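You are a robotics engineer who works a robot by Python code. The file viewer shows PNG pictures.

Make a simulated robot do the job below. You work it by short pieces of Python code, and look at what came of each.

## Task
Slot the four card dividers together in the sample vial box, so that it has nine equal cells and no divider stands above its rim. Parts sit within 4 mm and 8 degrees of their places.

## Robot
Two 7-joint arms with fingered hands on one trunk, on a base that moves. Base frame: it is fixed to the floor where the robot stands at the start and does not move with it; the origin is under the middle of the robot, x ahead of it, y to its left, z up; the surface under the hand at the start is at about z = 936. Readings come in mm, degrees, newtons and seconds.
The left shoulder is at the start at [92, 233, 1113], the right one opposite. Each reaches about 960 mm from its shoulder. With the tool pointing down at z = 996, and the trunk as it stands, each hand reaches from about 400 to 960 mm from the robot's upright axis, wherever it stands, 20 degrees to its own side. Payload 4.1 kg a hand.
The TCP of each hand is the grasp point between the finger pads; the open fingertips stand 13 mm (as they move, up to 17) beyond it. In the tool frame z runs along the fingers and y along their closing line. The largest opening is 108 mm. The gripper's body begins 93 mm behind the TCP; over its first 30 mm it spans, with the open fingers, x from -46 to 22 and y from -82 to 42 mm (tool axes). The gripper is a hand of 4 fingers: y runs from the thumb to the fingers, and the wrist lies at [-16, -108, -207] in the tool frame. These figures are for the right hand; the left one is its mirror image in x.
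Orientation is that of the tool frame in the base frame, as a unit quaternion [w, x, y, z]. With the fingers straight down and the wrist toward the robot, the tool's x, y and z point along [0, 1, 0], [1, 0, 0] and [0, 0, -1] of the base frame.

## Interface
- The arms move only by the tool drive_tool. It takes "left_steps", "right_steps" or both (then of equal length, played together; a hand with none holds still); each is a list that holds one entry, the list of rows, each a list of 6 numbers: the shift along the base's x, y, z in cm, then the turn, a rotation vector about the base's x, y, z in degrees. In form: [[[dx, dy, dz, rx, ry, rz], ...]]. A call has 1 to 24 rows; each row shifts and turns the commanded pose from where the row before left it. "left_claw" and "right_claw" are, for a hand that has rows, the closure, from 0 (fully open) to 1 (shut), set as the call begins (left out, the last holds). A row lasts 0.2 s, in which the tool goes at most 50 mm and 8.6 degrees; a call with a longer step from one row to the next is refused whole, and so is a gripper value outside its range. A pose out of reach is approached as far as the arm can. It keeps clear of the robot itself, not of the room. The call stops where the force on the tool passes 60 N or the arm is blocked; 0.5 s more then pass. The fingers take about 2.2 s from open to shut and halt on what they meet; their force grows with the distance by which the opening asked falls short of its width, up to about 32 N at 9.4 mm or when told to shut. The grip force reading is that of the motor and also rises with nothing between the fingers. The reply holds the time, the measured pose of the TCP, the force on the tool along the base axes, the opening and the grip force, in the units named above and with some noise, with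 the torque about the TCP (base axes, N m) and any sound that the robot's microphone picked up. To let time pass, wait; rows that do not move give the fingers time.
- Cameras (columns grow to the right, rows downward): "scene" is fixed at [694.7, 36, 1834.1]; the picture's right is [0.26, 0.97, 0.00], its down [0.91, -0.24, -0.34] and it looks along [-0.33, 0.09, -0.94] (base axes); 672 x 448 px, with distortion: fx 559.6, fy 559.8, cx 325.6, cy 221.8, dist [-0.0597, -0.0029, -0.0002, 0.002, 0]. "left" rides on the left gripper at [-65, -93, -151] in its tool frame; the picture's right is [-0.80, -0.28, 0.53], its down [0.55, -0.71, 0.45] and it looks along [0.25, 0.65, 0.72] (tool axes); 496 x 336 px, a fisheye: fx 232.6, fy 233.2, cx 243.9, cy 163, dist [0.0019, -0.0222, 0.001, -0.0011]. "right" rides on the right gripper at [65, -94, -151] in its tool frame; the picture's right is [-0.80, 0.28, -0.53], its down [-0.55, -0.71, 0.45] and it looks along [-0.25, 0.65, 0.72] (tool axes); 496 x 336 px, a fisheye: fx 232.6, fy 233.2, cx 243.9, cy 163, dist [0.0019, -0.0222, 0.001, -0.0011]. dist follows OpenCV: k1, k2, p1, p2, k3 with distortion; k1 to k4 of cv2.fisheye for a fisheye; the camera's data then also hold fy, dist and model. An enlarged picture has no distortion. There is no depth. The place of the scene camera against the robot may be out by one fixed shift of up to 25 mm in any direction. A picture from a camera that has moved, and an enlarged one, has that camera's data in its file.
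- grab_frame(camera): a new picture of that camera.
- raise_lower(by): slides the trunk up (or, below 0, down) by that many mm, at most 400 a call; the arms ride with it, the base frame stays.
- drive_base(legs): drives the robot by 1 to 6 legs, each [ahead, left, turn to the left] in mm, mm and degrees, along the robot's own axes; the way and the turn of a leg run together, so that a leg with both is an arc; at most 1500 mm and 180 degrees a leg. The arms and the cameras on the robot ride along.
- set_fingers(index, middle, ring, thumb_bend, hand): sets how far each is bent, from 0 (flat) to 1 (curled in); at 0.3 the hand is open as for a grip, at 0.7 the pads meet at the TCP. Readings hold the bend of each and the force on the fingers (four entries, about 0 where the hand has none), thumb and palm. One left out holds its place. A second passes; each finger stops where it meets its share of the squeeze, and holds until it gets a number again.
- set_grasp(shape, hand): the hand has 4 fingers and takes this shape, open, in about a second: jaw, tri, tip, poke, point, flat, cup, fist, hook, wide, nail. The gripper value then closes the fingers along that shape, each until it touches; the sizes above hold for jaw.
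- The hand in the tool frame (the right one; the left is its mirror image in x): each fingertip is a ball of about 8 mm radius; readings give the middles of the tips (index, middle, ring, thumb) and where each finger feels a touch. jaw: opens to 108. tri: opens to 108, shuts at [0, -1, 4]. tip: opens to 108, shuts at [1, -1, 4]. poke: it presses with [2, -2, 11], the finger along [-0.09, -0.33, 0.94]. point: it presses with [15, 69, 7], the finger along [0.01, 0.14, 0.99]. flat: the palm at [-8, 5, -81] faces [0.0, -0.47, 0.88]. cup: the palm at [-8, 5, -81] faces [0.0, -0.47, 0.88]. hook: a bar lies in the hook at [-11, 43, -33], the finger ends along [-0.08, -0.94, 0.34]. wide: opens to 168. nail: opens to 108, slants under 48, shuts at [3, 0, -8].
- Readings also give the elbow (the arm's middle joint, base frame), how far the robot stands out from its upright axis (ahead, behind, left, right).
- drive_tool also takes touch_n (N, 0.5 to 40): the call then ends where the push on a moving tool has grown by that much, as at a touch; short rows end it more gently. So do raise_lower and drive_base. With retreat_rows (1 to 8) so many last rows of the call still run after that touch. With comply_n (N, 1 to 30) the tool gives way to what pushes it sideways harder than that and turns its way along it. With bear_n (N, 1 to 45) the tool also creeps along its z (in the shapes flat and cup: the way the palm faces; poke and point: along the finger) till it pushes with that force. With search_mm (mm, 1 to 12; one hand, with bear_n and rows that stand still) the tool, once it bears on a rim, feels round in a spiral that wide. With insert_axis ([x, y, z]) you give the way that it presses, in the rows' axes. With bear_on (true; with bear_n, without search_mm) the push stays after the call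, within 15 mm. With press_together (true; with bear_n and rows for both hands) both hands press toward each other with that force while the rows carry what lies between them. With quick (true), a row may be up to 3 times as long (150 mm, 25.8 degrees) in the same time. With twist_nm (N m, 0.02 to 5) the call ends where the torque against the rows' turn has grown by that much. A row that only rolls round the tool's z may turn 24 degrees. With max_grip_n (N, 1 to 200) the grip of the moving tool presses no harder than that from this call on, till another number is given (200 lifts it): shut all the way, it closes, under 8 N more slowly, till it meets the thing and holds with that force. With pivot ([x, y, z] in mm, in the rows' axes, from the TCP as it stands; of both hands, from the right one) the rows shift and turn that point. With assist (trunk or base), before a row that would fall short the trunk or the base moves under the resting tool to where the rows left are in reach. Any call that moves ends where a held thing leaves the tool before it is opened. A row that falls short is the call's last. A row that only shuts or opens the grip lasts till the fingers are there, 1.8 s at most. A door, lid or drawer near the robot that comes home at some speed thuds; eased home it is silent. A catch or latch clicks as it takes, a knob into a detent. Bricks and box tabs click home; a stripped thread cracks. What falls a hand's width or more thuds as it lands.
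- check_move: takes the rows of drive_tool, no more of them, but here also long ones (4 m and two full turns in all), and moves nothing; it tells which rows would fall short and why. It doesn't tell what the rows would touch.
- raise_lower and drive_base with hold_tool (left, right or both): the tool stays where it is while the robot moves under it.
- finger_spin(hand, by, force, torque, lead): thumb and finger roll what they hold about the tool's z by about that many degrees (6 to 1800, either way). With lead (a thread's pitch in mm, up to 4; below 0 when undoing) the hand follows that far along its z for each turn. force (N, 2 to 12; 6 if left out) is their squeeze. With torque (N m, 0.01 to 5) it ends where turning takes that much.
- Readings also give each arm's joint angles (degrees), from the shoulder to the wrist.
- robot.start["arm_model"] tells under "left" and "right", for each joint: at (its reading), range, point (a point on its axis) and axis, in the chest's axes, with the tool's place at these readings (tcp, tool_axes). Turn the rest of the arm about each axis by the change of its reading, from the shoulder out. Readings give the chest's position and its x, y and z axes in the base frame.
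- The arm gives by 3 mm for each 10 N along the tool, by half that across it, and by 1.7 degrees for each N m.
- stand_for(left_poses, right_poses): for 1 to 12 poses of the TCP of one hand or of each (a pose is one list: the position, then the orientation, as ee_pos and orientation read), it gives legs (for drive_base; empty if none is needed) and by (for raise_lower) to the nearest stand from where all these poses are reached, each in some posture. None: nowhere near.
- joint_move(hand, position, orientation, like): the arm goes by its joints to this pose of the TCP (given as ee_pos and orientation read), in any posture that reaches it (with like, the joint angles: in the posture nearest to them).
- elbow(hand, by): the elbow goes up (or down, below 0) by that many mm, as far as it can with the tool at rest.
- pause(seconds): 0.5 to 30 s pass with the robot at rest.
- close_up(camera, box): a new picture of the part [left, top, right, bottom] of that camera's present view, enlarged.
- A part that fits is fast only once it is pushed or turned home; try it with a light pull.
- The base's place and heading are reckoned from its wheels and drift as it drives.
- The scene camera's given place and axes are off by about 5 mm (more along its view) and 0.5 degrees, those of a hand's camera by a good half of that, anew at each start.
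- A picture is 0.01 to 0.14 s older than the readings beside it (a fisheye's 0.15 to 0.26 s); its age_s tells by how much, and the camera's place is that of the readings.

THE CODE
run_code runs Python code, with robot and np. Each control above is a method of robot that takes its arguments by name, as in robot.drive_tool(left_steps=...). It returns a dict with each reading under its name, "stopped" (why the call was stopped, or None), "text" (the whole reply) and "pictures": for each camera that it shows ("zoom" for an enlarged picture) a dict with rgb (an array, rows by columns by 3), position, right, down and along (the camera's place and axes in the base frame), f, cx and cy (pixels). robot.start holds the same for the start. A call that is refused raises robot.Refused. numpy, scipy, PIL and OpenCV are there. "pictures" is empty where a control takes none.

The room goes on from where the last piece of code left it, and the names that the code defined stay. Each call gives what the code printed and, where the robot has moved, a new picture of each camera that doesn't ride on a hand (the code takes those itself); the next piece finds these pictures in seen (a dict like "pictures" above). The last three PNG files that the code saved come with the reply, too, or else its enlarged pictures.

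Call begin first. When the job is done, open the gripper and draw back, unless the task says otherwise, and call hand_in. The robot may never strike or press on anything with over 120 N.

Request:
begin()

```text
The code runs in /workdir/runs/start0.
clock: 0.0
left_ee_pos: [630.6, 276.1, 1239.8]
left_orientation: [-0.001, 0.707, 0.707, -0.001]
left_wrist_force: [0.5, 0.3, 0.6]
left_wrist_torque: [0.0, 0.01, -0.01]
left_grip_width: 107.7
left_gripper_force: 0.0
left_shape: jaw
left_bend: [0.3, 0.3, 0.3, 0.3]
left_finger forces: [0.0, 0.0, 0.1, 0.0, 0.1, 0.0]
left_fingertips: [[-8.7, 61.2, 4.2], [9.3, 61.4, 4.5], [28.1, 61.8, -0.3], [6.7, -60.9, 1.8]]
left_joint angles: [88.0, 64.3, -33.9, 103.9, 78.8, -108.8, 52.9]
left_elbow: [365.1, 485.0, 1207.4]
right_ee_pos: [590.1, -160.8, 1196.5]
right_orientation: [-0.001, 0.707, 0.707, -0.001]
right_wrist_force: [-0.2, 0.1, 0.0]
right_wrist_torque: [0.01, 0.0, -0.01]
right_grip_width: 107.8
right_gripper_force: 0.0
right_shape: jaw
right_bend: [0.3, 0.3, 0.3, 0.3]
right_finger forces: [0.0, 0.0, 0.0, 0.0, 0.0, 0.1]
right_fingertips: [[9.0, 60.9, 4.0], [-10.2, 61.9, 3.6], [-27.7, 62.2, 0.3], [-7.3, -60.8, 2.9]]
right_joint angles: [96.0, 60.2, -43.4, 94.6, -101.9, 104.5, -128.7]
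right_elbow: [381.9, -450.9, 1240.4]
trunk travel left (down, up): [-600.0, 340.0]
robot x, y, heading: [0.2, -0.7, -0.1]
stands out: [713.0, 289.0, 568.0, 533.0]
chest position: [4.5, 0.5, 1092.9]
chest axes: [[1.0, 0.0, -0.0043], [0.0, 1.0, -0.0003], [0.0043, 0.0003, 1.0]]
at 0 s; pictures: scene
```

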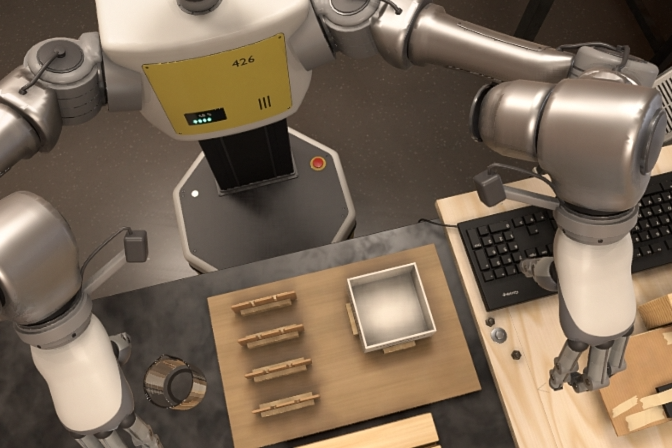

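```python
from PIL import Image
import cv2
def save(p,name):
    Image.fromarray(p['rgb']).save(name)
r=robot.close_up(camera='scene',box=[210,270,350,430]); z1=r['pictures']['zoom']; save(z1,'a.png'); print({k:v for k,v in z1.items() if k!='rgb'}, z1['rgb'].shape)
r=robot.close_up(camera='scene',box=[325,245,465,375]); z2=r['pictures']['zoom']; save(z2,'b.png'); print({k:v for k,v in z2.items() if k!='rgb'}, z2['rgb'].shape)
r=robot.grab_frame(camera='right'); save(r['pictures']['right'],'c.png'); print({k:v for k,v in r['pictures']['right'].items() if k!='rgb'})
print(robot.start.keys())
print(r['text'])
```

```text
{'position': array([ 694.7,   36. , 1834.1]), 'right': array([0.2556, 0.9668, 0.    ]), 'down': array([ 0.9082, -0.2401, -0.3428]), 'along': array([-0.3315,  0.0876, -0.9394]), 'f': 1542.3, 'cx': 463.7, 'cy': -132.9, 'age_s': 0.086} (448, 672, 3)
{'position': array([ 694.7,   36. , 1834.1]), 'right': array([0.2556, 0.9668, 0.    ]), 'down': array([ 0.9082, -0.2401, -0.3428]), 'along': array([-0.3315,  0.0876, -0.9394]), 'f': 1912.2, 'cx': 97.3, 'cy': -79.4, 'age_s': 0.086} (448, 672, 3)
{'position': array([ 495. ,  -96.3, 1349. ]), 'right': array([ 0.2844, -0.7978,  0.5316]), 'down': array([-0.7059, -0.5495, -0.4469]), 'along': array([ 0.6487, -0.2482, -0.7194]), 'f': 232.6, 'cx': 243.9, 'cy': 163.0, 'fy': 233.2, 'dist': array([ 0.0019, -0.0222,  0.001 , -0.0011]), 'model': 'fisheye', 'age_s': 0.242}
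dict_keys(['stopped', 'text', 'clock', 'left_ee_pos', 'left_orientation', 'left_wrist_force', 'left_wrist_torque', 'left_grip_width', 'left_gripper_force', 'left_shape', 'left_bend', 'left_finger forces', 'left_fingertips', 'left_joint angles', 'left_elbow', 'right_ee_pos', 'right_orientation', 'right_wrist_force', 'right_wrist_torque', 'right_grip_width', 'right_gripper_force', 'right_shape', 'right_bend', 'right_finger forces', 'right_fingertips', 'right_joint angles', 'right_elbow', 'trunk travel left (down, up)', 'robot x, y, heading', 'stands out', 'chest position', 'chest axes', 'pictures', 'arm_model'])
taken
at 0 s; pictures: a.png, b.png, c.png
```

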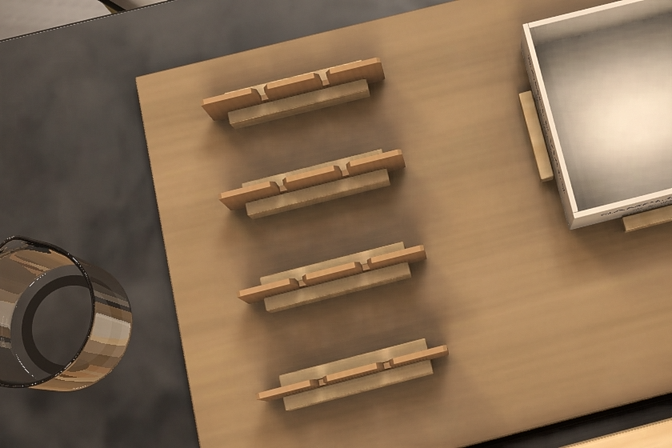

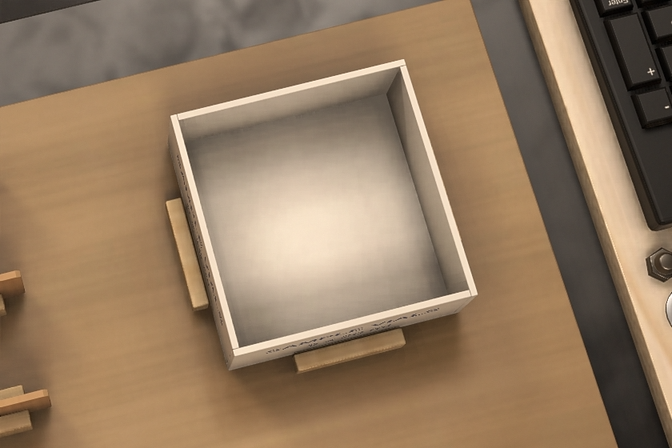

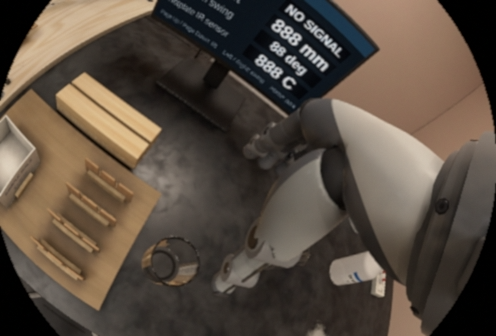

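```python
r=robot.close_up(camera='scene',box=[225,280,315,355]); z3=r['pictures']['zoom']; save(z3,'a.png')
r=robot.close_up(camera='scene',box=[235,350,330,425]); z4=r['pictures']['zoom']; save(z4,'b.png')
r=robot.close_up(camera='right',box=[20,150,150,290]); z5=r['pictures']['zoom']; save(z5,'c.png')
print(robot.start['arm_model'])
```

```text
{'left': {'at': [88.04, 64.34, -33.85, 103.93, 78.8, -108.77, 52.94], 'range': [[-66.0, 170.0], [-23.0, 147.0], [-147.0, 147.0], [2.0, 144.0], [-164.0, 164.0], [-115.0, 115.0], [-172.0, 172.0]], 'point': [[65.3, 165.4, 0.6], [86.9, 232.7, 20.8], [164.9, 314.0, 43.5], [360.5, 484.5, 117.6], [411.8, 421.7, 192.3], [510.9, 291.4, 359.1], [544.3, 291.4, 315.4]], 'axis': [[0.0013, -0.9553, -0.2958], [0.0301, -0.2956, 0.9548], [-0.6788, -0.7073, -0.1976], [0.5926, -0.3686, -0.7162], [-0.2575, 0.7558, -0.6021], [-0.6336, -0.6025, -0.4854], [-0.6079, -0.0004, 0.794]], 'slides': [False, False, False, False, False, False, False], 'tcp': [620.7, 275.2, 153.0], 'tool_axes': [[0.0, 1.0, 0.0004], [1.0, 0.0, 0.0077], [0.0077, 0.0004, -1.0]]}, 'right': {'at': [96.02, 60.23, -43.36, 94.63, -101.94, 104.52, -128.65], 'range': [[-66.0, 170.0], [-23.0, 147.0], [-147.0, 147.0], [2.0, 144.0], [-164.0, 164.0], [-115.0, 115.0], [-172.0, 172.0]], 'point': [[65.3, -166.0, 0.5], [86.8, -232.5, 23.6], [170.1, -304.8, 55.5], [376.8, -451.2, 148.6], [435.2, -389.3, 218.8], [468.3, -178.9, 315.1], [501.7, -178.9, 271.4]], 'axis': [[-0.0013, -0.9554, 0.2953], [0.109, -0.2936, -0.9497], [0.7256, -0.6295, 0.2779], [-0.5688, -0.3214, 0.7571], [0.3274, 0.7559, 0.5669], [-0.6206, 0.6245, -0.4743], [0.6077, 0.0007, -0.7942]], 'slides': [False, False, False, False, False, False, False], 'tcp': [578.0, -162.6, 109.0], 'tool_axes': [[-0.0006, 1.0, 0.0004], [1.0, 0.0006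, 0.0074], [0.0074, 0.0004, -1.0]]}}
at 0 s; pictures: a.png, b.png, c.png
```

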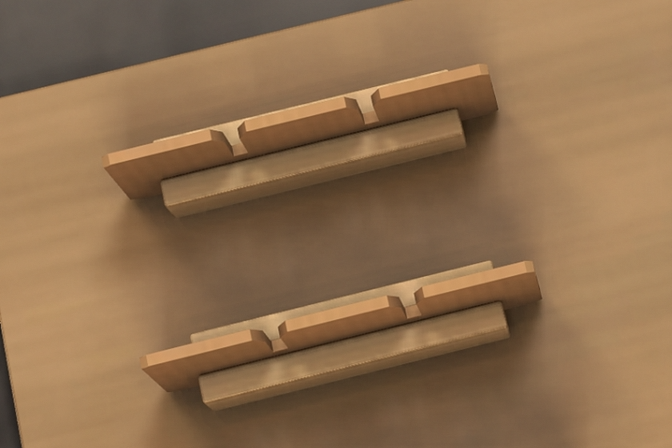

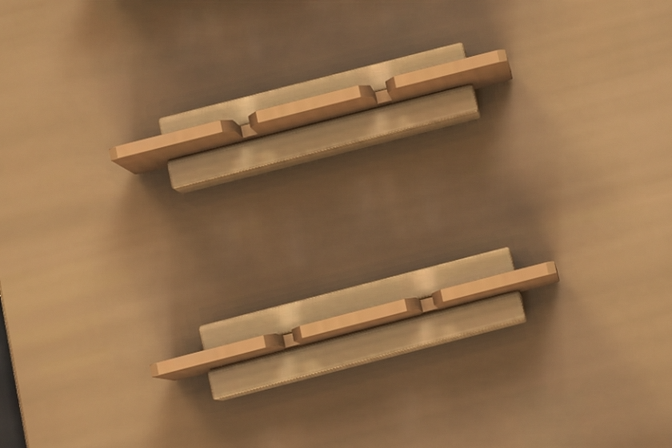

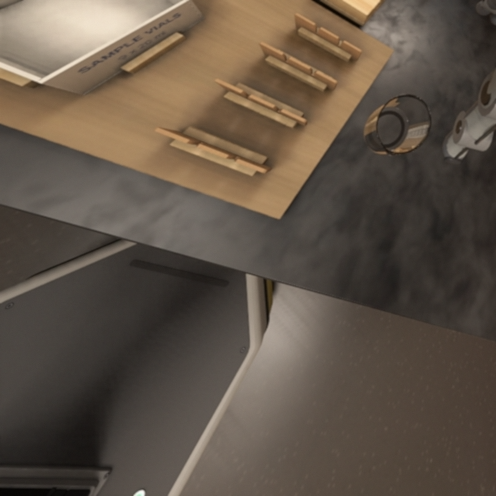

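```python
from scipy.spatial.transform import Rotation as Rot
np.set_printoptions(precision=2,suppress=True,linewidth=150)
def ray(p,u,v):
    if p.get('dist') is not None and np.any(np.array(p['dist'])!=0):
        K=np.array([[p['f'],0,p['cx']],[0,p.get('fy',p['f']),p['cy']],[0,0,1.]])
        pt=np.array([[[u,v]]],float)
        if p.get('model')=='fisheye':
            x,y=cv2.fisheye.undistortPoints(pt,K,np.array(p['dist'],float))[0,0]
        else:
            x,y=cv2.undistortPoints(pt,K,np.array(p['dist'],float))[0,0]
    else:
        x=(u-p['cx'])/p['f']; y=(v-p['cy'])/p.get('fy',p['f'])
    d=x*np.array(p['right'])+y*np.array(p['down'])+np.array(p['along'])
    return np.array(p['position'],float), d/np.linalg.norm(d)
def atz(p,u,v,z):
    o,d=ray(p,u,v); return o+d*(z-o[2])/d[2]
def tri(obs):
    A=np.zeros((3,3));b=np.zeros(3);R=[]
    for p,u,v in obs:
        o,d=ray(p,u,v);M=np.eye(3)-np.outer(d,d);A+=M;b+=M@o;R.append((o,M))
    X=np.linalg.solve(A,b)
    return X,[float(np.linalg.norm(M@(X-o))) for o,M in R]
def proj(p,X):
    X=np.atleast_2d(np.array(X,float))-np.array(p['position'])
    c=np.stack([X@np.array(p['right']),X@np.array(p['down']),X@np.array(p['along'])],1)
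    K=np.array([[p['f'],0,p['cx']],[0,p.get('fy',p['f']),p['cy']],[0,0,1.]])
    if p.get('dist') is not None:
        if p.get('model')=='fisheye':
            return cv2.fisheye.projectPoints(c[None],np.zeros(3),np.zeros(3),K,np.array(p['dist'],float))[0][0]
        return cv2.projectPoints(c,np.zeros(3),np.zeros(3),K,np.array(p['dist'],float))[0][:,0]
    return np.stack([c[:,0]/c[:,2]*K[0,0]+K[0,2],c[:,1]/c[:,2]*K[1,1]+K[1,2]],1)
for z in (980,990):
    print(z)
    for uv in [(171,115),(404,60),(478,294),(231,357)]: print('box',atz(z2,*uv,z))
    for uv in [(107,158),(487,68)]+[(142,360),(532,265)]: print(atz(z3,*uv,z))
    for uv in [(112,152),(507,54)]+[(154,368),(556,266)]: print(atz(z4,*uv,z))
print(tri([(z3,107,158),(z5,270,168)]),tri([(z3,487,68),(z5,157,129)]),tri([(z4,556,266),(z5,297,14)]),tri([(z1,136,76),(z5,280,217)]))
sc=robot.start['pictures']['scene']
for uv in [(207,297),(433,244),(481,390),(175,380)]: print(atz(sc,*uv,940))
```

```text
980
box [493.66 124.06 980.  ]
box [496.06 235.41 980.  ]
box [607.06 233.92 980.  ]
box [605.43 120.27 980.  ]
[490.68 -60.95 980.  ]
[492.79  40.38 980.  ]
[543.96 -62.68 980.  ]
[545.93  39.31 980.  ]
[597.27 -63.5  980.  ]
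[599.34  39.   980.  ]
[650.53 -64.15 980.  ]
[652.6   38.05 980.  ]
990
box [496.02 123.03 990.  ]
box [498.38 233.08 990.  ]
box [608.08 231.6  990.  ]
box [606.48 119.28 990.  ]
[493.07 -59.81 990.  ]
[495.15  40.33 990.  ]
[545.72 -61.52 990.  ]
[547.67  39.27 990.  ]
[598.41 -62.33 990.  ]
[600.46  38.96 990.  ]
[651.04 -62.97 990.  ]
[653.1   38.03 990.  ]
(array([473.48, -64.32, 922.87]), [4.703856822343117, 4.7038568223431385]) (array([477.94,  44.41, 953.79]), [9.277428761184112, 9.277428761183995]) (array([648.43,  41.64, 954.64]), [4.583829334201003, 4.583829334201137]) (array([ 426.21, -110.71,  844.91]), [6.314615331104861, 6.314615331104873])
[ 455.8  -100.79  940.  ]
[463.62 283.52 940.  ]
[708.   280.59 940.  ]
[ 572.59 -174.53  940.  ]
at 0 s; pictures: none, as the robot has not moved
```

```python
S={}
def upd(r):
    global S
    S.update({k:v for k,v in r.items() if k not in('pictures',)}); return r
upd(robot.start)
def Rq(q): return Rot.from_quat([q[1],q[2],q[3],q[0]])
def qR(R):
    q=R.as_quat(); return [float(q[3]),float(q[0]),float(q[1]),float(q[2])]
def pose(h): return np.array(S[h+'_ee_pos'],float), Rq(S[h+'_orientation'])
RD=Rot.from_matrix(np.array([[0,1,0],[1,0,0],[0,0,-1.]]).T)
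def rv(x=0,y=0,z=0): return Rot.from_rotvec([x,y,z],degrees=True)
def mkrows(h,p,R,step=30,ang=7,nmin=1):
    p0,R0=pose(h)
    d=np.array(p,float)-p0 if p is not None else np.zeros(3)
    w=(R*R0.inv()).as_rotvec(degrees=True) if R is not None else np.zeros(3)
    n=int(max(nmin,np.ceil(np.linalg.norm(d)/step),np.ceil(np.linalg.norm(w)/ang)))
    return [[float(a) for a in list(d/n/10)+list(w/n)]]*n
def st(h,r=None):
    p,R=pose(h)
    print(h,'t',S['clock'],'p',p,'rot',(R*RD.inv()).as_rotvec(degrees=True),'F',S[h+'_wrist_force'],'T',S[h+'_wrist_torque'],'w',S[h+'_grip_width'],'gf',S[h+'_gripper_force'],'stop',S.get('stopped'))
def drive(h,rows,claw=None,**kw):
    a={h+'_steps':[rows]}
    if claw is not None: a[h+'_claw']=claw
    return upd(robot.drive_tool(**a,**kw))
def move(h,p=None,R=None,step=30,ang=7,claw=None,quiet=False,**kw):
    rows=mkrows(h,p,R,step,ang)
    for i in range(0,len(rows),24):
        r=drive(h,rows[i:i+24],claw,**kw)
        if r['stopped']: break
    if not quiet: st(h)
    return r
def chk(h,p,R):
    r=robot.check_move(**{h+'_steps':[mkrows(h,p,R,step=100,ang=20)]}); print(r['text'])
def grab(c,name=None):
    p=robot.grab_frame(camera=c)['pictures'][c]
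    if name: save(p,name)
    return p
def zoom(c,box,name=None):
    p=robot.close_up(camera=c,box=[int(b) for b in box])['pictures']['zoom']
    if name: save(p,name)
    return p
def zoomat(c,X,half,name=None,full=None):
    full=full or grab(c)
    u,v=proj(full,X)[0]
    H,W=full['rgb'].shape[:2]
    return zoom(c,[max(0,u-half),max(0,v-half),min(W,u+half),min(H,v+half)],name)
chk('right',[480,-70,1120],RD)
r=move('right',[480,-70,1130],RD)
print(r['text'])
f1=grab('right','a.png')
za=zoomat('right',[540,-10,975],70,'b.png',f1)
```

```text
every row is in reach
right fingertips at the last pose, as now bent (base frame): [[538.0, -62.0, 1117.0], [539.0, -81.0, 1117.0], [539.0, -99.0, 1121.0], [416.0, -78.0, 1119.0]]
right t 2.3 p [ 476.7  -71.2 1130.8] rot [-0.08 -0.08 -0.08] F [0.2, 0.4, 0.4] T [-0.01, 0.04, 0.01] w 107.8 gf 0.1 stop None
clock: 2.3
left_ee_pos: [631.9, 276.4, 1239.6]
left_orientation: [-0.001, 0.707, 0.707, -0.001]
left_wrist_force: [-0.5, -0.3, -0.2]
left_wrist_torque: [-0.01, -0.02, 0.0]
left_grip_width: 107.7
left_gripper_force: 0.2
left_shape: jaw
left_bend: [0.3, 0.3, 0.3, 0.3]
left_finger forces: [0.1, 0.1, 0.0, 0.1, 0.1, 0.0]
left_fingertips: [[-8.7, 61.2, 4.2], [9.3, 61.4, 4.5], [28.1, 61.8, -0.3], [6.7, -60.9, 1.8]]
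left_joint angles: [88.1, 64.3, -33.9, 103.8, 78.8, -108.8, 52.9]
left_elbow: [366.6, 484.5, 1208.1]
right_ee_pos: [476.7, -71.2, 1130.8]
right_orientation: [0.001, 0.708, 0.707, 0.0]
right_wrist_force: [0.2, 0.4, 0.4]
right_wrist_torque: [-0.01, 0.04, 0.01]
right_grip_width: 107.8
right_gripper_force: 0.1
right_shape: jaw
right_bend: [0.3, 0.3, 0.3, 0.3]
right_finger forces: [0.0, 0.0, 0.0, 0.0, 0.1, 0.0]
right_fingertips: [[9.0, 60.9, 4.0], [-10.2, 61.9, 3.6], [-27.7, 62.2, 0.3], [-7.3, -60.8, 2.9]]
right_joint angles: [106.0, 56.7, -57.0, 115.7, -93.8, 100.7, -98.5]
right_elbow: [384.0, -415.5, 1286.6]
right joints allow a turn about the tool's z of: [310.0, -60.0]
trunk travel left (down, up): [-600.0, 340.0]
robot x, y, heading: [0.2, -0.7, -0.1]
stands out: [713.0, 289.0, 568.0, 485.0]
chest position: [4.2, 0.9, 1092.4]
chest axes: [[1.0, 0.0, -0.004], [0.0, 1.0, -0.0006], [0.004, 0.0006, 1.0]]
at 2 s; pictures: scene, a.png, b.png
```

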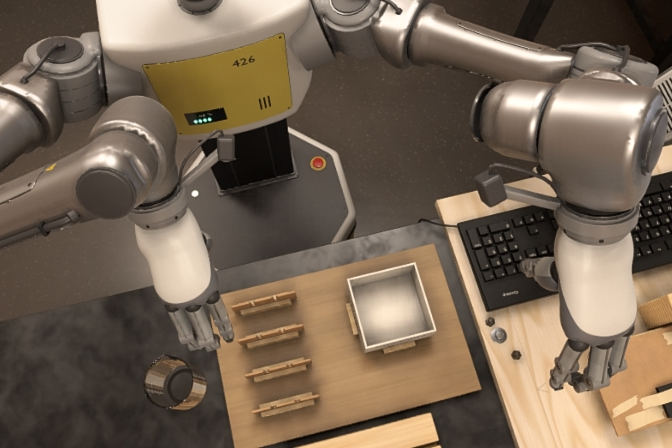

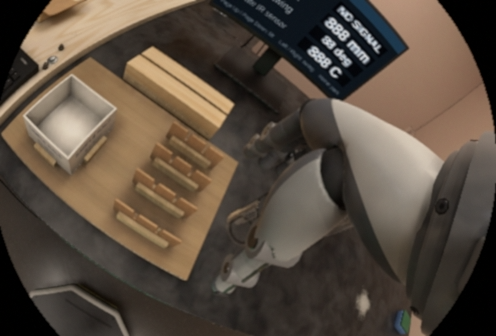

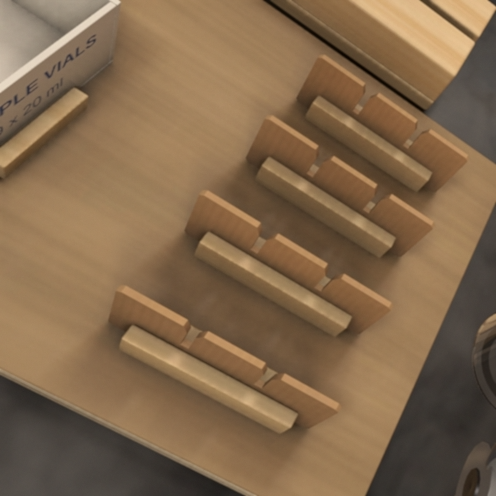

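```python
zb=zoom('right',[115,40,245,145],'a.png')
zc=zoom('right',[15,65,125,180],'b.png')
zd=zoom('right',[105,185,190,260],'c.png')
```

```text
at 2 s; pictures: a.png, b.png, c.png
```

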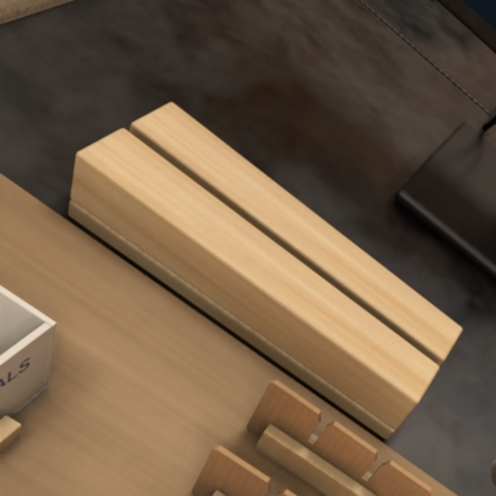

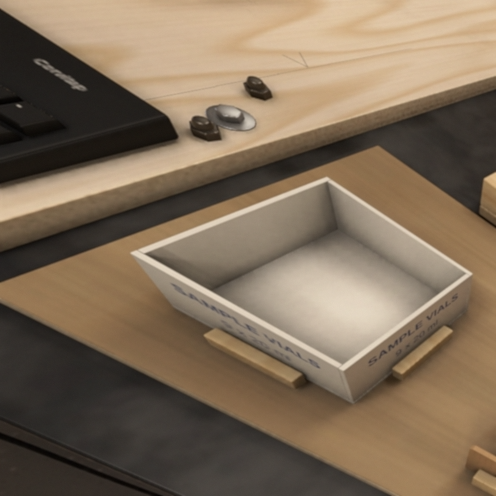

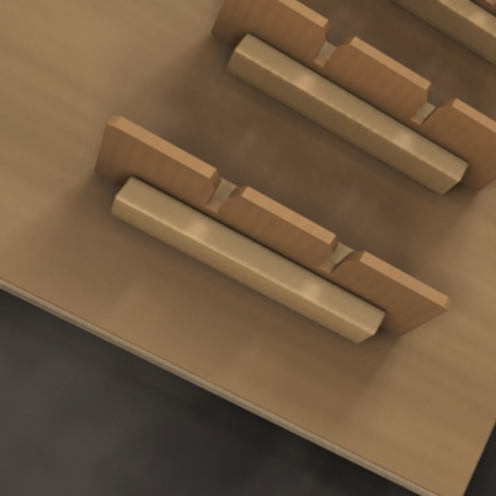

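```python
r=move('right',[620,-40,1110],RD)
f2=grab('right')
ze=zoomat('right',[560,-10,960],75,'a.png',f2)
zf=zoomat('right',[750,70,960],70,'b.png',f2)
save(f2,'c.png')
```

```text
right t 3.8 p [ 621.3  -39.4 1110.3] rot [-0.08  0.08  0.  ] F [-0.3, 0.3, 1.0] T [0.0, 0.01, 0.01] w 107.8 gf 0.0 stop None
at 4 s; pictures: scene, a.png, b.png, c.png
```

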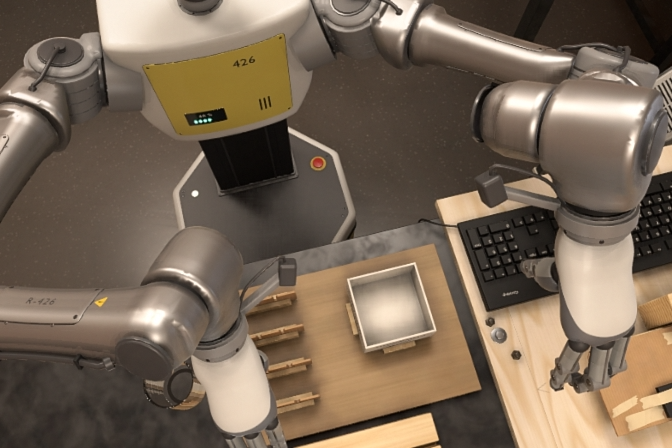

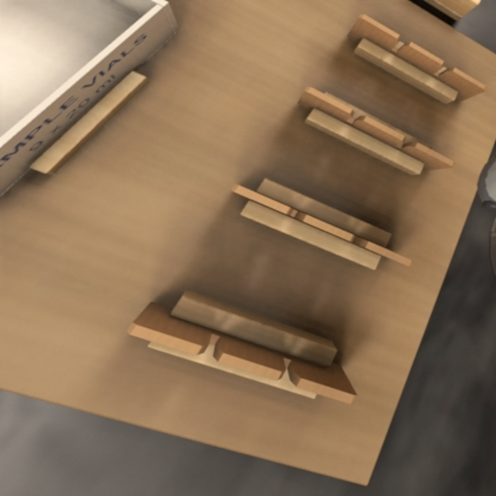

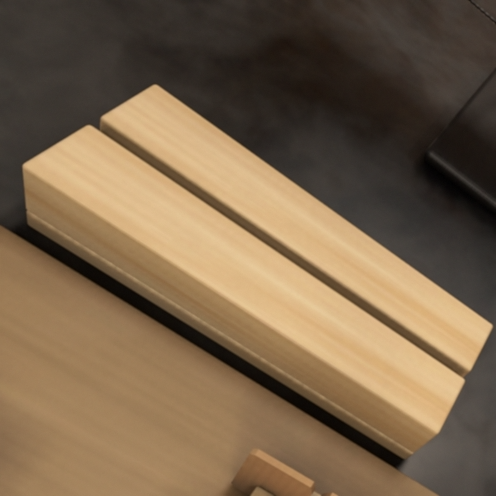

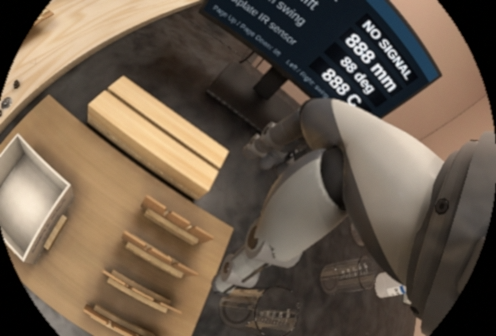

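```python
def T(name,*obs):
    X,e=tri(list(obs)); print(name,X,np.round(e,1)); return X
T('d1L',(za,123,288),(ze,131,330)); T('d1R',(za,339,407),(ze,353,399))
T('d2L',(za,206,192),(ze,235,187)); T('d2R',(za,391,305),(ze,411,262))
T('d3L',(za,269,116),(ze,309,89)); T('d3R',(za,433,224),(ze,452,163))
T('d4L',(za,324,56),(ze,363,16)); T('d4R',(za,467,157),(ze,485,87))
T('board corner',(f1,188,279),(ze,366,484))
T('board far L',(zc,378,147),(f2,50,96))
T('blk NL top',(zb,77,153),(zf,24,165)); T('blk slit near L',(zb,123,128),(zf,89,125)); T('blk slit far L',(zb,130,125),(zf,101,120)); T('blk far L',(zb,172,102),(zf,156,84))
T('blk NR top',(zb,417,402),(zf,438,432)); T('blk slit near R',(zb,439,366),(zf,464,379));T('blk slit far R',(zb,443,360),(zf,469,372)); T('blk far R',(zb,462,329),(zf,492,325))
T('blk NL bot',(zb,70,215),(zf,28,225));T('blk NR bot',(zb,388,438),(zf,404,459))
T('box far R',(zc,472,273),(f2,73,186)); T('box far L',(zc,327,178),(f2,20,134))
```

```text
d1L [475.52  34.04 985.45] [0.1 0.1]
d1R [474.34 -67.91 983.63] [0.2 0.2]
d2L [530.3   33.42 984.94] [0.4 0.4]
d2R [529.03 -68.64 983.79] [0.1 0.1]
d3L [584.29  32.59 985.53] [0.4 0.4]
d3R [583.13 -69.25 983.98] [0.4 0.4]
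d4L [638.64  30.97 986.  ] [0.2 0.2]
d4R [637.98 -70.27 983.91] [0.1 0.1]
board corner [ 439.17 -108.74  938.37] [1.1 1.1]
board far L [696.87 284.82 932.51] [1.3 1.3]
blk NL top [708.39 189.29 970.28] [0.1 0.1]
blk slit near L [747.67 188.58 970.95] [0.1 0.1]
blk slit far L [756.52 189.31 968.46] [0.2 0.2]
blk far L [797.8  188.7  969.75] [0.3 0.3]
blk NR top [704.07 -40.37 970.36] [0.4 0.4]
blk slit near R [743.92 -40.7  970.55] [0.1 0.1]
blk slit far R [748.06 -40.8  973.35] [0.2 0.2]
blk far R [793.8  -42.05 968.4 ] [0.2 0.2]
blk NL bot [705.93 187.3  928.09] [0.3 0.3]
blk NR bot [701.45 -39.4  929.52] [0.6 0.6]
box far R [591.73 117.28 988.95] [2. 2.]
box far L [595.72 233.37 984.17] [1.6 1.6]
at 4 s; pictures: none, as the robot has not moved
```

```python
VR=[];VL=[];VS=[z1,z2,z3,z4]
def tag(p,h):
    p['tp'],p['tR']=pose(h); p['cam']=h; return p
chk('right',[535,170,1000],RD)
chk('right',[535,170,1000],rv(z=90)*RD)
chk('left',[535,170,1000],RD)
chk('left',[535,170,1000],rv(z=-90)*RD)
chk('left',[535,-20,1000],RD)
chk('right',[560,20,1150],rv(x=90)*RD)
chk('left',[560,60,1150],rv(x=-90)*RD)
```

```text
every row is in reach
right fingertips at the last pose, as now bent (base frame): [[595.0, 178.0, 996.0], [596.0, 159.0, 996.0], [596.0, 141.0, 1000.0], [473.0, 162.0, 997.0]]
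right hand would fall short: row 4, 5 (row 4: joint 7 at its end (1 is at the shoulder); short by 17.0 mm and 6.0 degrees; another posture of the arm reaches the last pose; with assist the robot looks for a place from which the rows are in reach)
right fingertips at the last pose, as now bent (base frame): [[524.0, 230.0, 996.0], [543.0, 231.0, 996.0], [562.0, 231.0, 1000.0], [541.0, 108.0, 997.0]]
every row is in reach
left fingertips at the last pose, as now bent (base frame): [[594.0, 160.0, 998.0], [595.0, 179.0, 998.0], [595.0, 197.0, 1002.0], [472.0, 176.0, 1000.0]]
every row is in reach
left fingertips at the last pose, as now bent (base frame): [[524.0, 108.0, 998.0], [543.0, 107.0, 998.0], [561.0, 107.0, 1002.0], [540.0, 230.0, 999.0]]
every row is in reach
left fingertips at the last pose, as now bent (base frame): [[594.0, -30.0, 998.0], [595.0, -11.0, 998.0], [595.0, 7.0, 1002.0], [472.0, -14.0, 999.0]]
every row is in reach
right fingertips at the last pose, as now bent (base frame): [[620.0, 23.0, 1159.0], [621.0, 23.0, 1140.0], [621.0, 19.0, 1122.0], [498.0, 21.0, 1142.0]]
every row is in reach
left fingertips at the last pose, as now bent (base frame): [[619.0, 55.0, 1161.0], [620.0, 55.0, 1142.0], [620.0, 59.0, 1124.0], [497.0, 57.0, 1145.0]]
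at 4 s; pictures: scene
```

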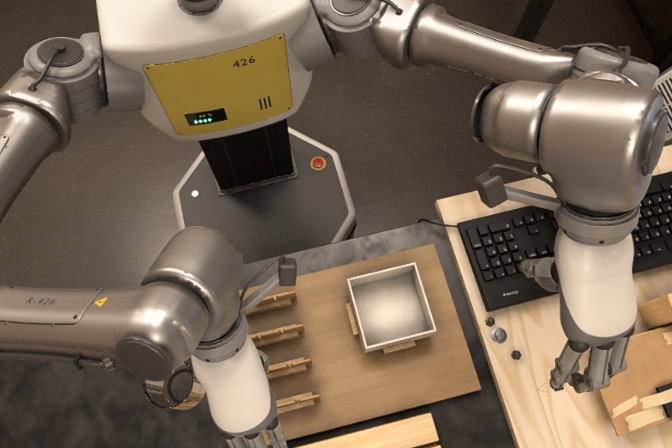

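```python
move('right',[560,-260,1200],RD)
def view(h,X,rad,name=None,full=None):
    full=full or grab(h)
    X=np.array(X,float)
    pts=np.array([X+np.array([a*rad[0],b*rad[1],c*rad[2]]) for a in(-1,1) for b in(-1,1) for c in(-1,1)])
    uv=proj(full,pts); lo=uv.min(0); hi=uv.max(0); H,W=full['rgb'].shape[:2]
    p=zoom(h,[max(0,lo[0]),max(0,lo[1]),min(W,hi[0]),min(H,hi[1])],name)
    if h!='scene': tag(p,h)
    else: p['cam']='scene'
    return p
BOX=[535,172,965]
move('left',[540,240,1090],RD)
robot.pause(seconds=0.5)
l1=view('left',BOX,(60,60,22),'a.png')
move('left',[620,240,1070],RD)
l2=view('left',BOX,(60,60,22),'b.png')
move('left',[470,220,1070],RD)
l3=view('left',BOX,(60,60,22),'c.png')
```

```text
right t 6.4 p [ 559.2 -261.3 1199.9] rot [ 0.08 -0.08  0.  ] F [-0.2, -0.1, 0.0] T [0.0, -0.02, 0.03] w 107.8 gf 0.0 stop None
left t 8.1 p [ 541.2  240.  1090.5] rot [ 0.   -0.16  0.  ] F [-0.4, 0.0, 0.6] T [-0.04, 0.0, 0.01] w 107.7 gf 0.1 stop None
left t 10.2 p [ 618.2  240.4 1069.9] rot [ 0.08 -0.08  0.  ] F [-0.1, -0.2, 0.3] T [-0.01, -0.03, 0.0] w 107.6 gf 0.0 stop None
left t 12.0 p [ 498.9  224.1 1071.2] rot [-0.08  0.41  0.  ] F [0.7, -0.4, 0.8] T [0.03, 0.01, 0.02] w 107.6 gf 0.0 stop None
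at 12 s; pictures: scene, a.png, b.png, c.png
```

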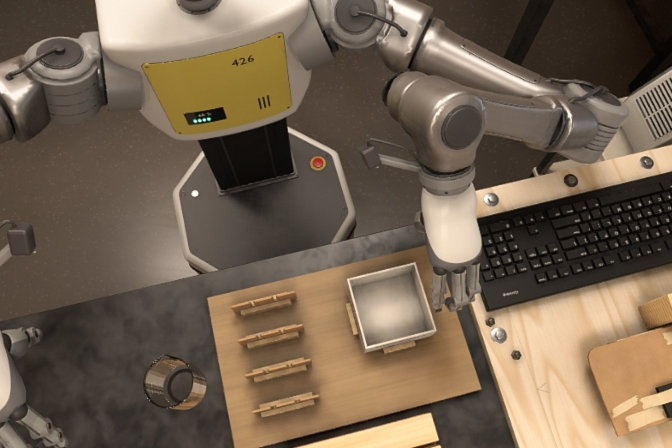

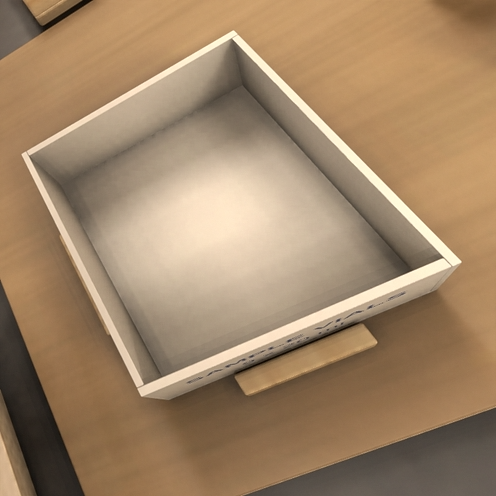

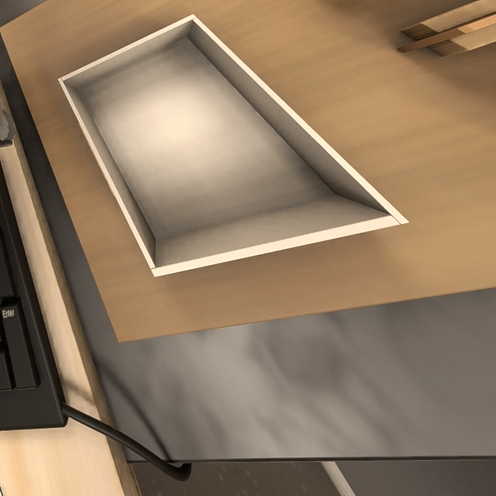

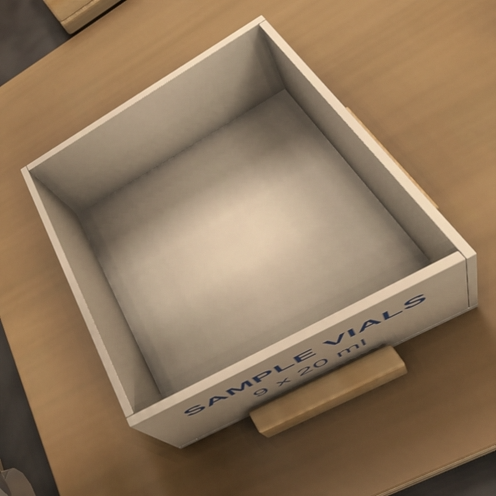

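```python
print(S['text'])
for p,yaw in [([515,172,975],0),([515,172,1050],0),([515,172,1000],20),([515,172,1000],-20),([535,190,1050],-90),([535,190,980],-90),([475,-18,1050],0),([530,-18,975],0)]:
    print(p,yaw); chk('left',p,rv(z=yaw)*RD)
```

```text
clock: 12.0
left_ee_pos: [498.9, 224.1, 1071.2]
left_orientation: [-0.002, 0.707, 0.707, -0.003]
left_wrist_force: [0.7, -0.4, 0.8]
left_wrist_torque: [0.03, 0.01, 0.02]
left_grip_width: 107.6
left_gripper_force: 0.0
left_shape: jaw
left_bend: [0.3, 0.3, 0.3, 0.3]
left_finger forces: [0.1, 0.1, 0.0, 0.1, 0.0, 0.0]
left_fingertips: [[-8.7, 61.2, 4.2], [9.3, 61.4, 4.5], [28.1, 61.8, -0.3], [6.7, -60.9, 1.8]]
left_joint angles: [62.2, 62.4, -20.4, 144.1, 77.8, -115.1, 79.4]
left_elbow: [346.0, 519.7, 1081.9]
left hand out of reach, approached as far as the arm can: row 5 (row 5: joint 4, 6 at its end (1 is at the shoulder); short by 28.0 mm and 0.0 degrees)
right_ee_pos: [559.7, -260.6, 1200.8]
right_orientation: [0.0, 0.707, 0.707, 0.002]
right_wrist_force: [0.0, 0.4, -0.4]
right_wrist_torque: [0.0, -0.01, -0.03]
right_grip_width: 107.8
right_gripper_force: 0.0
right_shape: jaw
right_bend: [0.3, 0.3, 0.3, 0.3]
right_finger forces: [0.0, 0.1, 0.0, 0.0, 0.1, 0.0]
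right_fingertips: [[9.0, 60.9, 4.0], [-10.2, 61.9, 3.6], [-27.7, 62.2, 0.3], [-7.3, -60.8, 2.9]]
right_joint angles: [99.5, 79.4, -54.6, 99.0, -90.1, 93.5, -136.3]
right_elbow: [289.0, -528.0, 1263.7]
left joints allow a turn about the tool's z of: [240.0, 0.0]
trunk travel left (down, up): [-600.0, 340.0]
robot x, y, heading: [0.1, -0.7, -0.1]
stands out: [640.0, 289.0, 599.0, 603.0]
chest position: [3.3, -0.9, 1091.7]
chest axes: [[1.0, 0.0001, -0.0032], [-0.0001, 1.0, 0.0003], [0.0032, -0.0003, 1.0]]
[515, 172, 975] 0
left hand would fall short: row 1, 2 (row 1: joint 4, 6 at its end (1 is at the shoulder); short by 46.0 mm and 0.0 degrees; another posture of the arm reaches the last pose; with assist the robot looks for a place from which the rows are in reach)
left fingertips at the last pose, as now bent (base frame): [[576.0, 163.0, 971.0], [577.0, 182.0, 971.0], [577.0, 200.0, 975.0], [454.0, 179.0, 973.0]]
[515, 172, 1050] 0
every row is in reach
left fingertips at the last pose, as now bent (base frame): [[576.0, 163.0, 1046.0], [577.0, 182.0, 1046.0], [577.0, 200.0, 1050.0], [454.0, 179.0, 1048.0]]
[515, 172, 1000] 20
left hand would fall short: row 1, 2 (row 1: joint 4, 6 at its end (1 is at the shoulder); short by 34.0 mm and 8.0 degrees; another posture of the arm reaches the last pose; with assist the robot looks for a place from which the rows are in reach)
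left fingertips at the last pose, as now bent (base frame): [[575.0, 184.0, 996.0], [570.0, 203.0, 996.0], [563.0, 220.0, 1000.0], [455.0, 158.0, 998.0]]
[515, 172, 1000] -20
every row is in reach
left fingertips at the last pose, as now bent (base frame): [[569.0, 143.0, 996.0], [576.0, 160.0, 996.0], [583.0, 177.0, 1000.0], [460.0, 200.0, 998.0]]
[535, 190, 1050] -90
every row is in reach
left fingertips at the last pose, as now bent (base frame): [[526.0, 129.0, 1047.0], [545.0, 128.0, 1047.0], [563.0, 128.0, 1051.0], [542.0, 251.0, 1048.0]]
[535, 190, 980] -90
every row is in reach
left fingertips at the last pose, as now bent (base frame): [[526.0, 129.0, 977.0], [545.0, 128.0, 977.0], [563.0, 128.0, 981.0], [542.0, 251.0, 978.0]]
[475, -18, 1050] 0
left hand would fall short: row 1, 2 (row 1: joint 4, 6 at its end (1 is at the shoulder); short by 61.0 mm and 0.0 degrees; another posture of the arm reaches the last pose; with assist the robot looks for a place from which the rows are in reach)
left fingertips at the last pose, as now bent (base frame): [[536.0, -27.0, 1046.0], [537.0, -8.0, 1046.0], [537.0, 10.0, 1050.0], [414.0, -11.0, 1048.0]]
[530, -18, 975] 0
every row is in reach
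left fingertips at the last pose, as now bent (base frame): [[591.0, -27.0, 971.0], [592.0, -8.0, 971.0], [592.0, 10.0, 975.0], [469.0, -11.0, 973.0]]
at 12 s; pictures: scene
```

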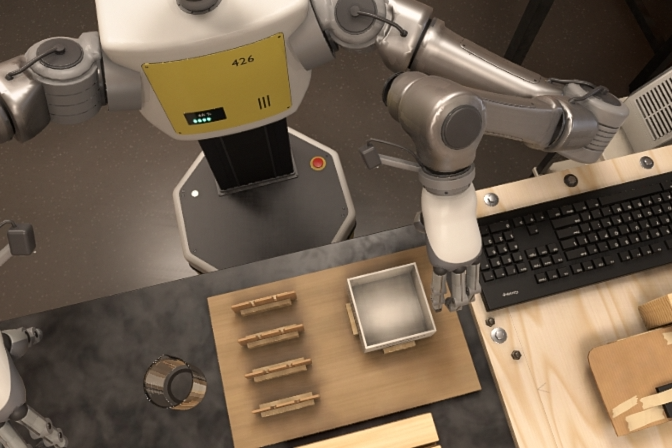

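```python
move('left',[560,224,1100],RD)
r=upd(robot.raise_lower(by=120)); st('left');st('right')
r=upd(robot.drive_base(legs=[[-80,0,0]])); print(r['text'])
for p,yaw in [([515,172,975],0),([515,172,1050],0),([515,172,1000],20),([515,172,1000],-20),([535,190,1050],-90),([535,190,980],-90),([475,-18,1050],0),([640,-18,975],0)]:
    print(p,yaw); chk('left',p,rv(z=yaw)*RD)
```

```text
left t 13.1 p [ 560.2  224.2 1100.5] rot [-0.16  0.32  0.  ] F [0.1, 1.3, 0.1] T [0.0, 0.05, 0.0] w 107.6 gf 0.0 stop None
left t 15.2 p [ 559.6  224.8 1218.9] rot [-0.24  0.08  0.  ] F [-0.1, -0.6, -0.7] T [-0.01, 0.03, 0.02] w 107.6 gf 0.0 stop None
right t 15.2 p [ 559.9 -260.6 1320. ] rot [ 0.08 -0.08  0.  ] F [-0.6, -1.0, 0.1] T [0.04, 0.01, 0.0] w 107.8 gf 0.0 stop None
clock: 16.8
left_ee_pos: [479.1, 223.8, 1219.8]
left_orientation: [0.0, 0.708, 0.707, 0.003]
left_wrist_force: [0.9, 0.1, 0.3]
left_wrist_torque: [0.0, 0.03, 0.01]
left_grip_width: 107.6
left_gripper_force: 0.0
left_shape: jaw
left_bend: [0.3, 0.3, 0.3, 0.3]
left_finger forces: [0.1, 0.0, 0.0, 0.0, 0.0, 0.0]
left_fingertips: [[-8.7, 61.2, 4.2], [9.3, 61.4, 4.5], [28.1, 61.8, -0.3], [6.7, -60.9, 1.8]]
left_joint angles: [71.8, 67.0, -33.1, 132.6, 75.6, -104.7, 73.1]
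left_elbow: [264.1, 521.6, 1254.6]
right_ee_pos: [478.3, -260.7, 1321.1]
right_orientation: [0.0, 0.707, 0.707, 0.001]
right_wrist_force: [-0.8, 0.4, -0.7]
right_wrist_torque: [0.0, -0.02, 0.0]
right_grip_width: 107.8
right_gripper_force: 0.0
right_shape: jaw
right_bend: [0.3, 0.3, 0.3, 0.3]
right_finger forces: [0.0, 0.0, 0.0, 0.1, 0.0, 0.1]
right_fingertips: [[9.0, 60.9, 4.0], [-10.2, 61.9, 3.6], [-27.7, 62.2, 0.3], [-7.3, -60.8, 2.9]]
right_joint angles: [99.3, 79.3, -54.3, 99.0, -90.2, 93.6, -136.3]
right_elbow: [206.8, -527.6, 1382.2]
trunk travel left (down, up): [-719.0, 221.0]
robot x, y, heading: [-82.8, -2.0, 0.2]
stands out: [642.0, 289.0, 598.0, 603.0]
chest position: [-77.6, 1.3, 1213.4]
chest axes: [[1.0, -0.0008, -0.0034], [0.0008, 1.0, 0.0002], [0.0034, -0.0002, 1.0]]
[515, 172, 975] 0
every row is in reach
left fingertips at the last pose, as now bent (base frame): [[576.0, 163.0, 971.0], [577.0, 182.0, 971.0], [577.0, 200.0, 975.0], [454.0, 179.0, 973.0]]
[515, 172, 1050] 0
every row is in reach
left fingertips at the last pose, as now bent (base frame): [[576.0, 163.0, 1046.0], [577.0, 182.0, 1046.0], [577.0, 200.0, 1050.0], [454.0, 179.0, 1048.0]]
[515, 172, 1000] 20
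every row is in reach
left fingertips at the last pose, as now bent (base frame): [[575.0, 185.0, 996.0], [570.0, 203.0, 996.0], [564.0, 220.0, 1000.0], [455.0, 158.0, 998.0]]
[515, 172, 1000] -20
every row is in reach
left fingertips at the last pose, as now bent (base frame): [[569.0, 143.0, 996.0], [577.0, 160.0, 996.0], [583.0, 177.0, 1000.0], [460.0, 200.0, 998.0]]
[535, 190, 1050] -90
every row is in reach
left fingertips at the last pose, as now bent (base frame): [[526.0, 129.0, 1046.0], [545.0, 128.0, 1046.0], [563.0, 128.0, 1050.0], [542.0, 251.0, 1048.0]]
[535, 190, 980] -90
every row is in reach
left fingertips at the last pose, as now bent (base frame): [[526.0, 129.0, 976.0], [545.0, 128.0, 976.0], [563.0, 128.0, 980.0], [542.0, 251.0, 978.0]]
[475, -18, 1050] 0
every row is in reach
left fingertips at the last pose, as now bent (base frame): [[536.0, -27.0, 1046.0], [537.0, -8.0, 1046.0], [537.0, 10.0, 1050.0], [414.0, -11.0, 1048.0]]
[640, -18, 975] 0
every row is in reach
left fingertips at the last pose, as now bent (base frame): [[701.0, -27.0, 971.0], [702.0, -8.0, 971.0], [702.0, 10.0, 975.0], [579.0, -11.0, 973.0]]
at 17 s; pictures: scene
```

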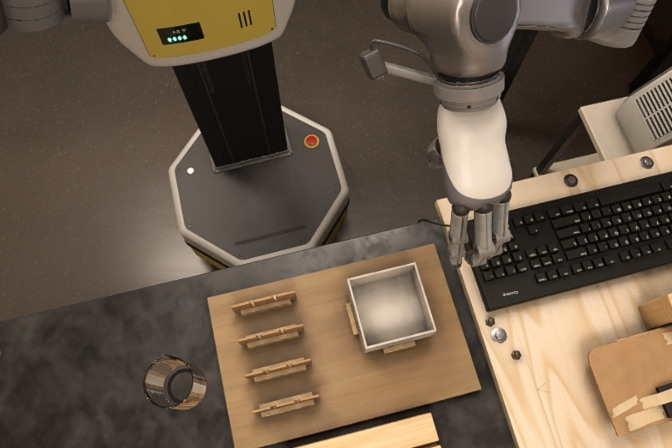

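```python
CL=[]
def still(): upd(robot.pause(seconds=0.5))
for p,R in [([500,220,1070],RD),([560,200,1060],RD),([540,190,1060],rv(z=-45)*RD),([560,200,1060],rv(z=-90)*RD),([520,170,1070],rv(z=-90)*RD),([540,230,1100],rv(z=-90)*RD),([540,230,1100],rv(z=-60)*rv(y=-20)*RD),([520,230,1070],rv(z=25)*RD)]:
    r=move('left',p,R); still()
    CL.append(view('left',BOX,(60,60,22)))
def sheet(ims,name,cols=3):
    ims=[i['rgb'] if isinstance(i,dict) else i for i in ims]
    h=max(i.shape[0] for i in ims); w=max(i.shape[1] for i in ims)
    rows=(len(ims)+cols-1)//cols
    o=np.zeros((rows*h,min(cols,len(ims))*w,3),np.uint8)
    for k,i in enumerate(ims): o[(k//cols)*h:(k//cols)*h+i.shape[0],(k%cols)*w:(k%cols)*w+i.shape[1]]=i
    Image.fromarray(o).save(name)
sheet(CL,'a.png',3)
```

```text
left t 18.5 p [ 500.5  220.3 1070.1] rot [ 0.24 -0.24 -0.08] F [-0.1, 0.2, 0.2] T [0.01, -0.02, 0.02] w 107.6 gf 0.1 stop None
left t 20.2 p [ 559.3  200.1 1059.7] rot [-0.24  0.24 -0.16] F [0.8, -1.8, -0.5] T [-0.02, 0.02, 0.03] w 107.6 gf 0.0 stop None
left t 22.6 p [ 540.6  189.6 1060.9] rot [  0.08  -0.42 -44.72] F [-0.2, -0.4, -0.9] T [-0.01, -0.01, 0.0] w 107.6 gf 0.1 stop None
left t 24.9 p [ 562.   199.7 1059.7] rot [ -0.09  -0.09 -90.23] F [0.8, -0.3, -0.1] T [-0.04, -0.02, 0.02] w 107.6 gf 0.1 stop None
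left t 26.2 p [ 518.2  169.1 1068.9] rot [  0.09   0.27 -89.77] F [-0.7, 0.0, -0.8] T [0.03, -0.02, 0.01] w 107.6 gf 0.0 stop None
left t 27.7 p [ 540.7  229.3 1101.7] rot [ -0.27   0.09 -89.89] F [-0.7, 0.4, 0.1] T [0.02, 0.01, -0.02] w 107.6 gf 0.0 stop None
left t 30.4 p [ 537.6  231.1 1099.5] rot [-10.15 -18.   -59.62] F [0.2, 0.2, -0.6] T [-0.02, 0.01, 0.02] w 107.6 gf 0.0 stop None
left t 34.1 p [ 520.7  229.5 1070.2] rot [ 0.33 -0.16 25.32] F [0.4, -0.2, -0.5] T [0.05, 0.0, 0.01] w 107.6 gf 0.0 stop None
at 35 s; pictures: scene, a.png
```

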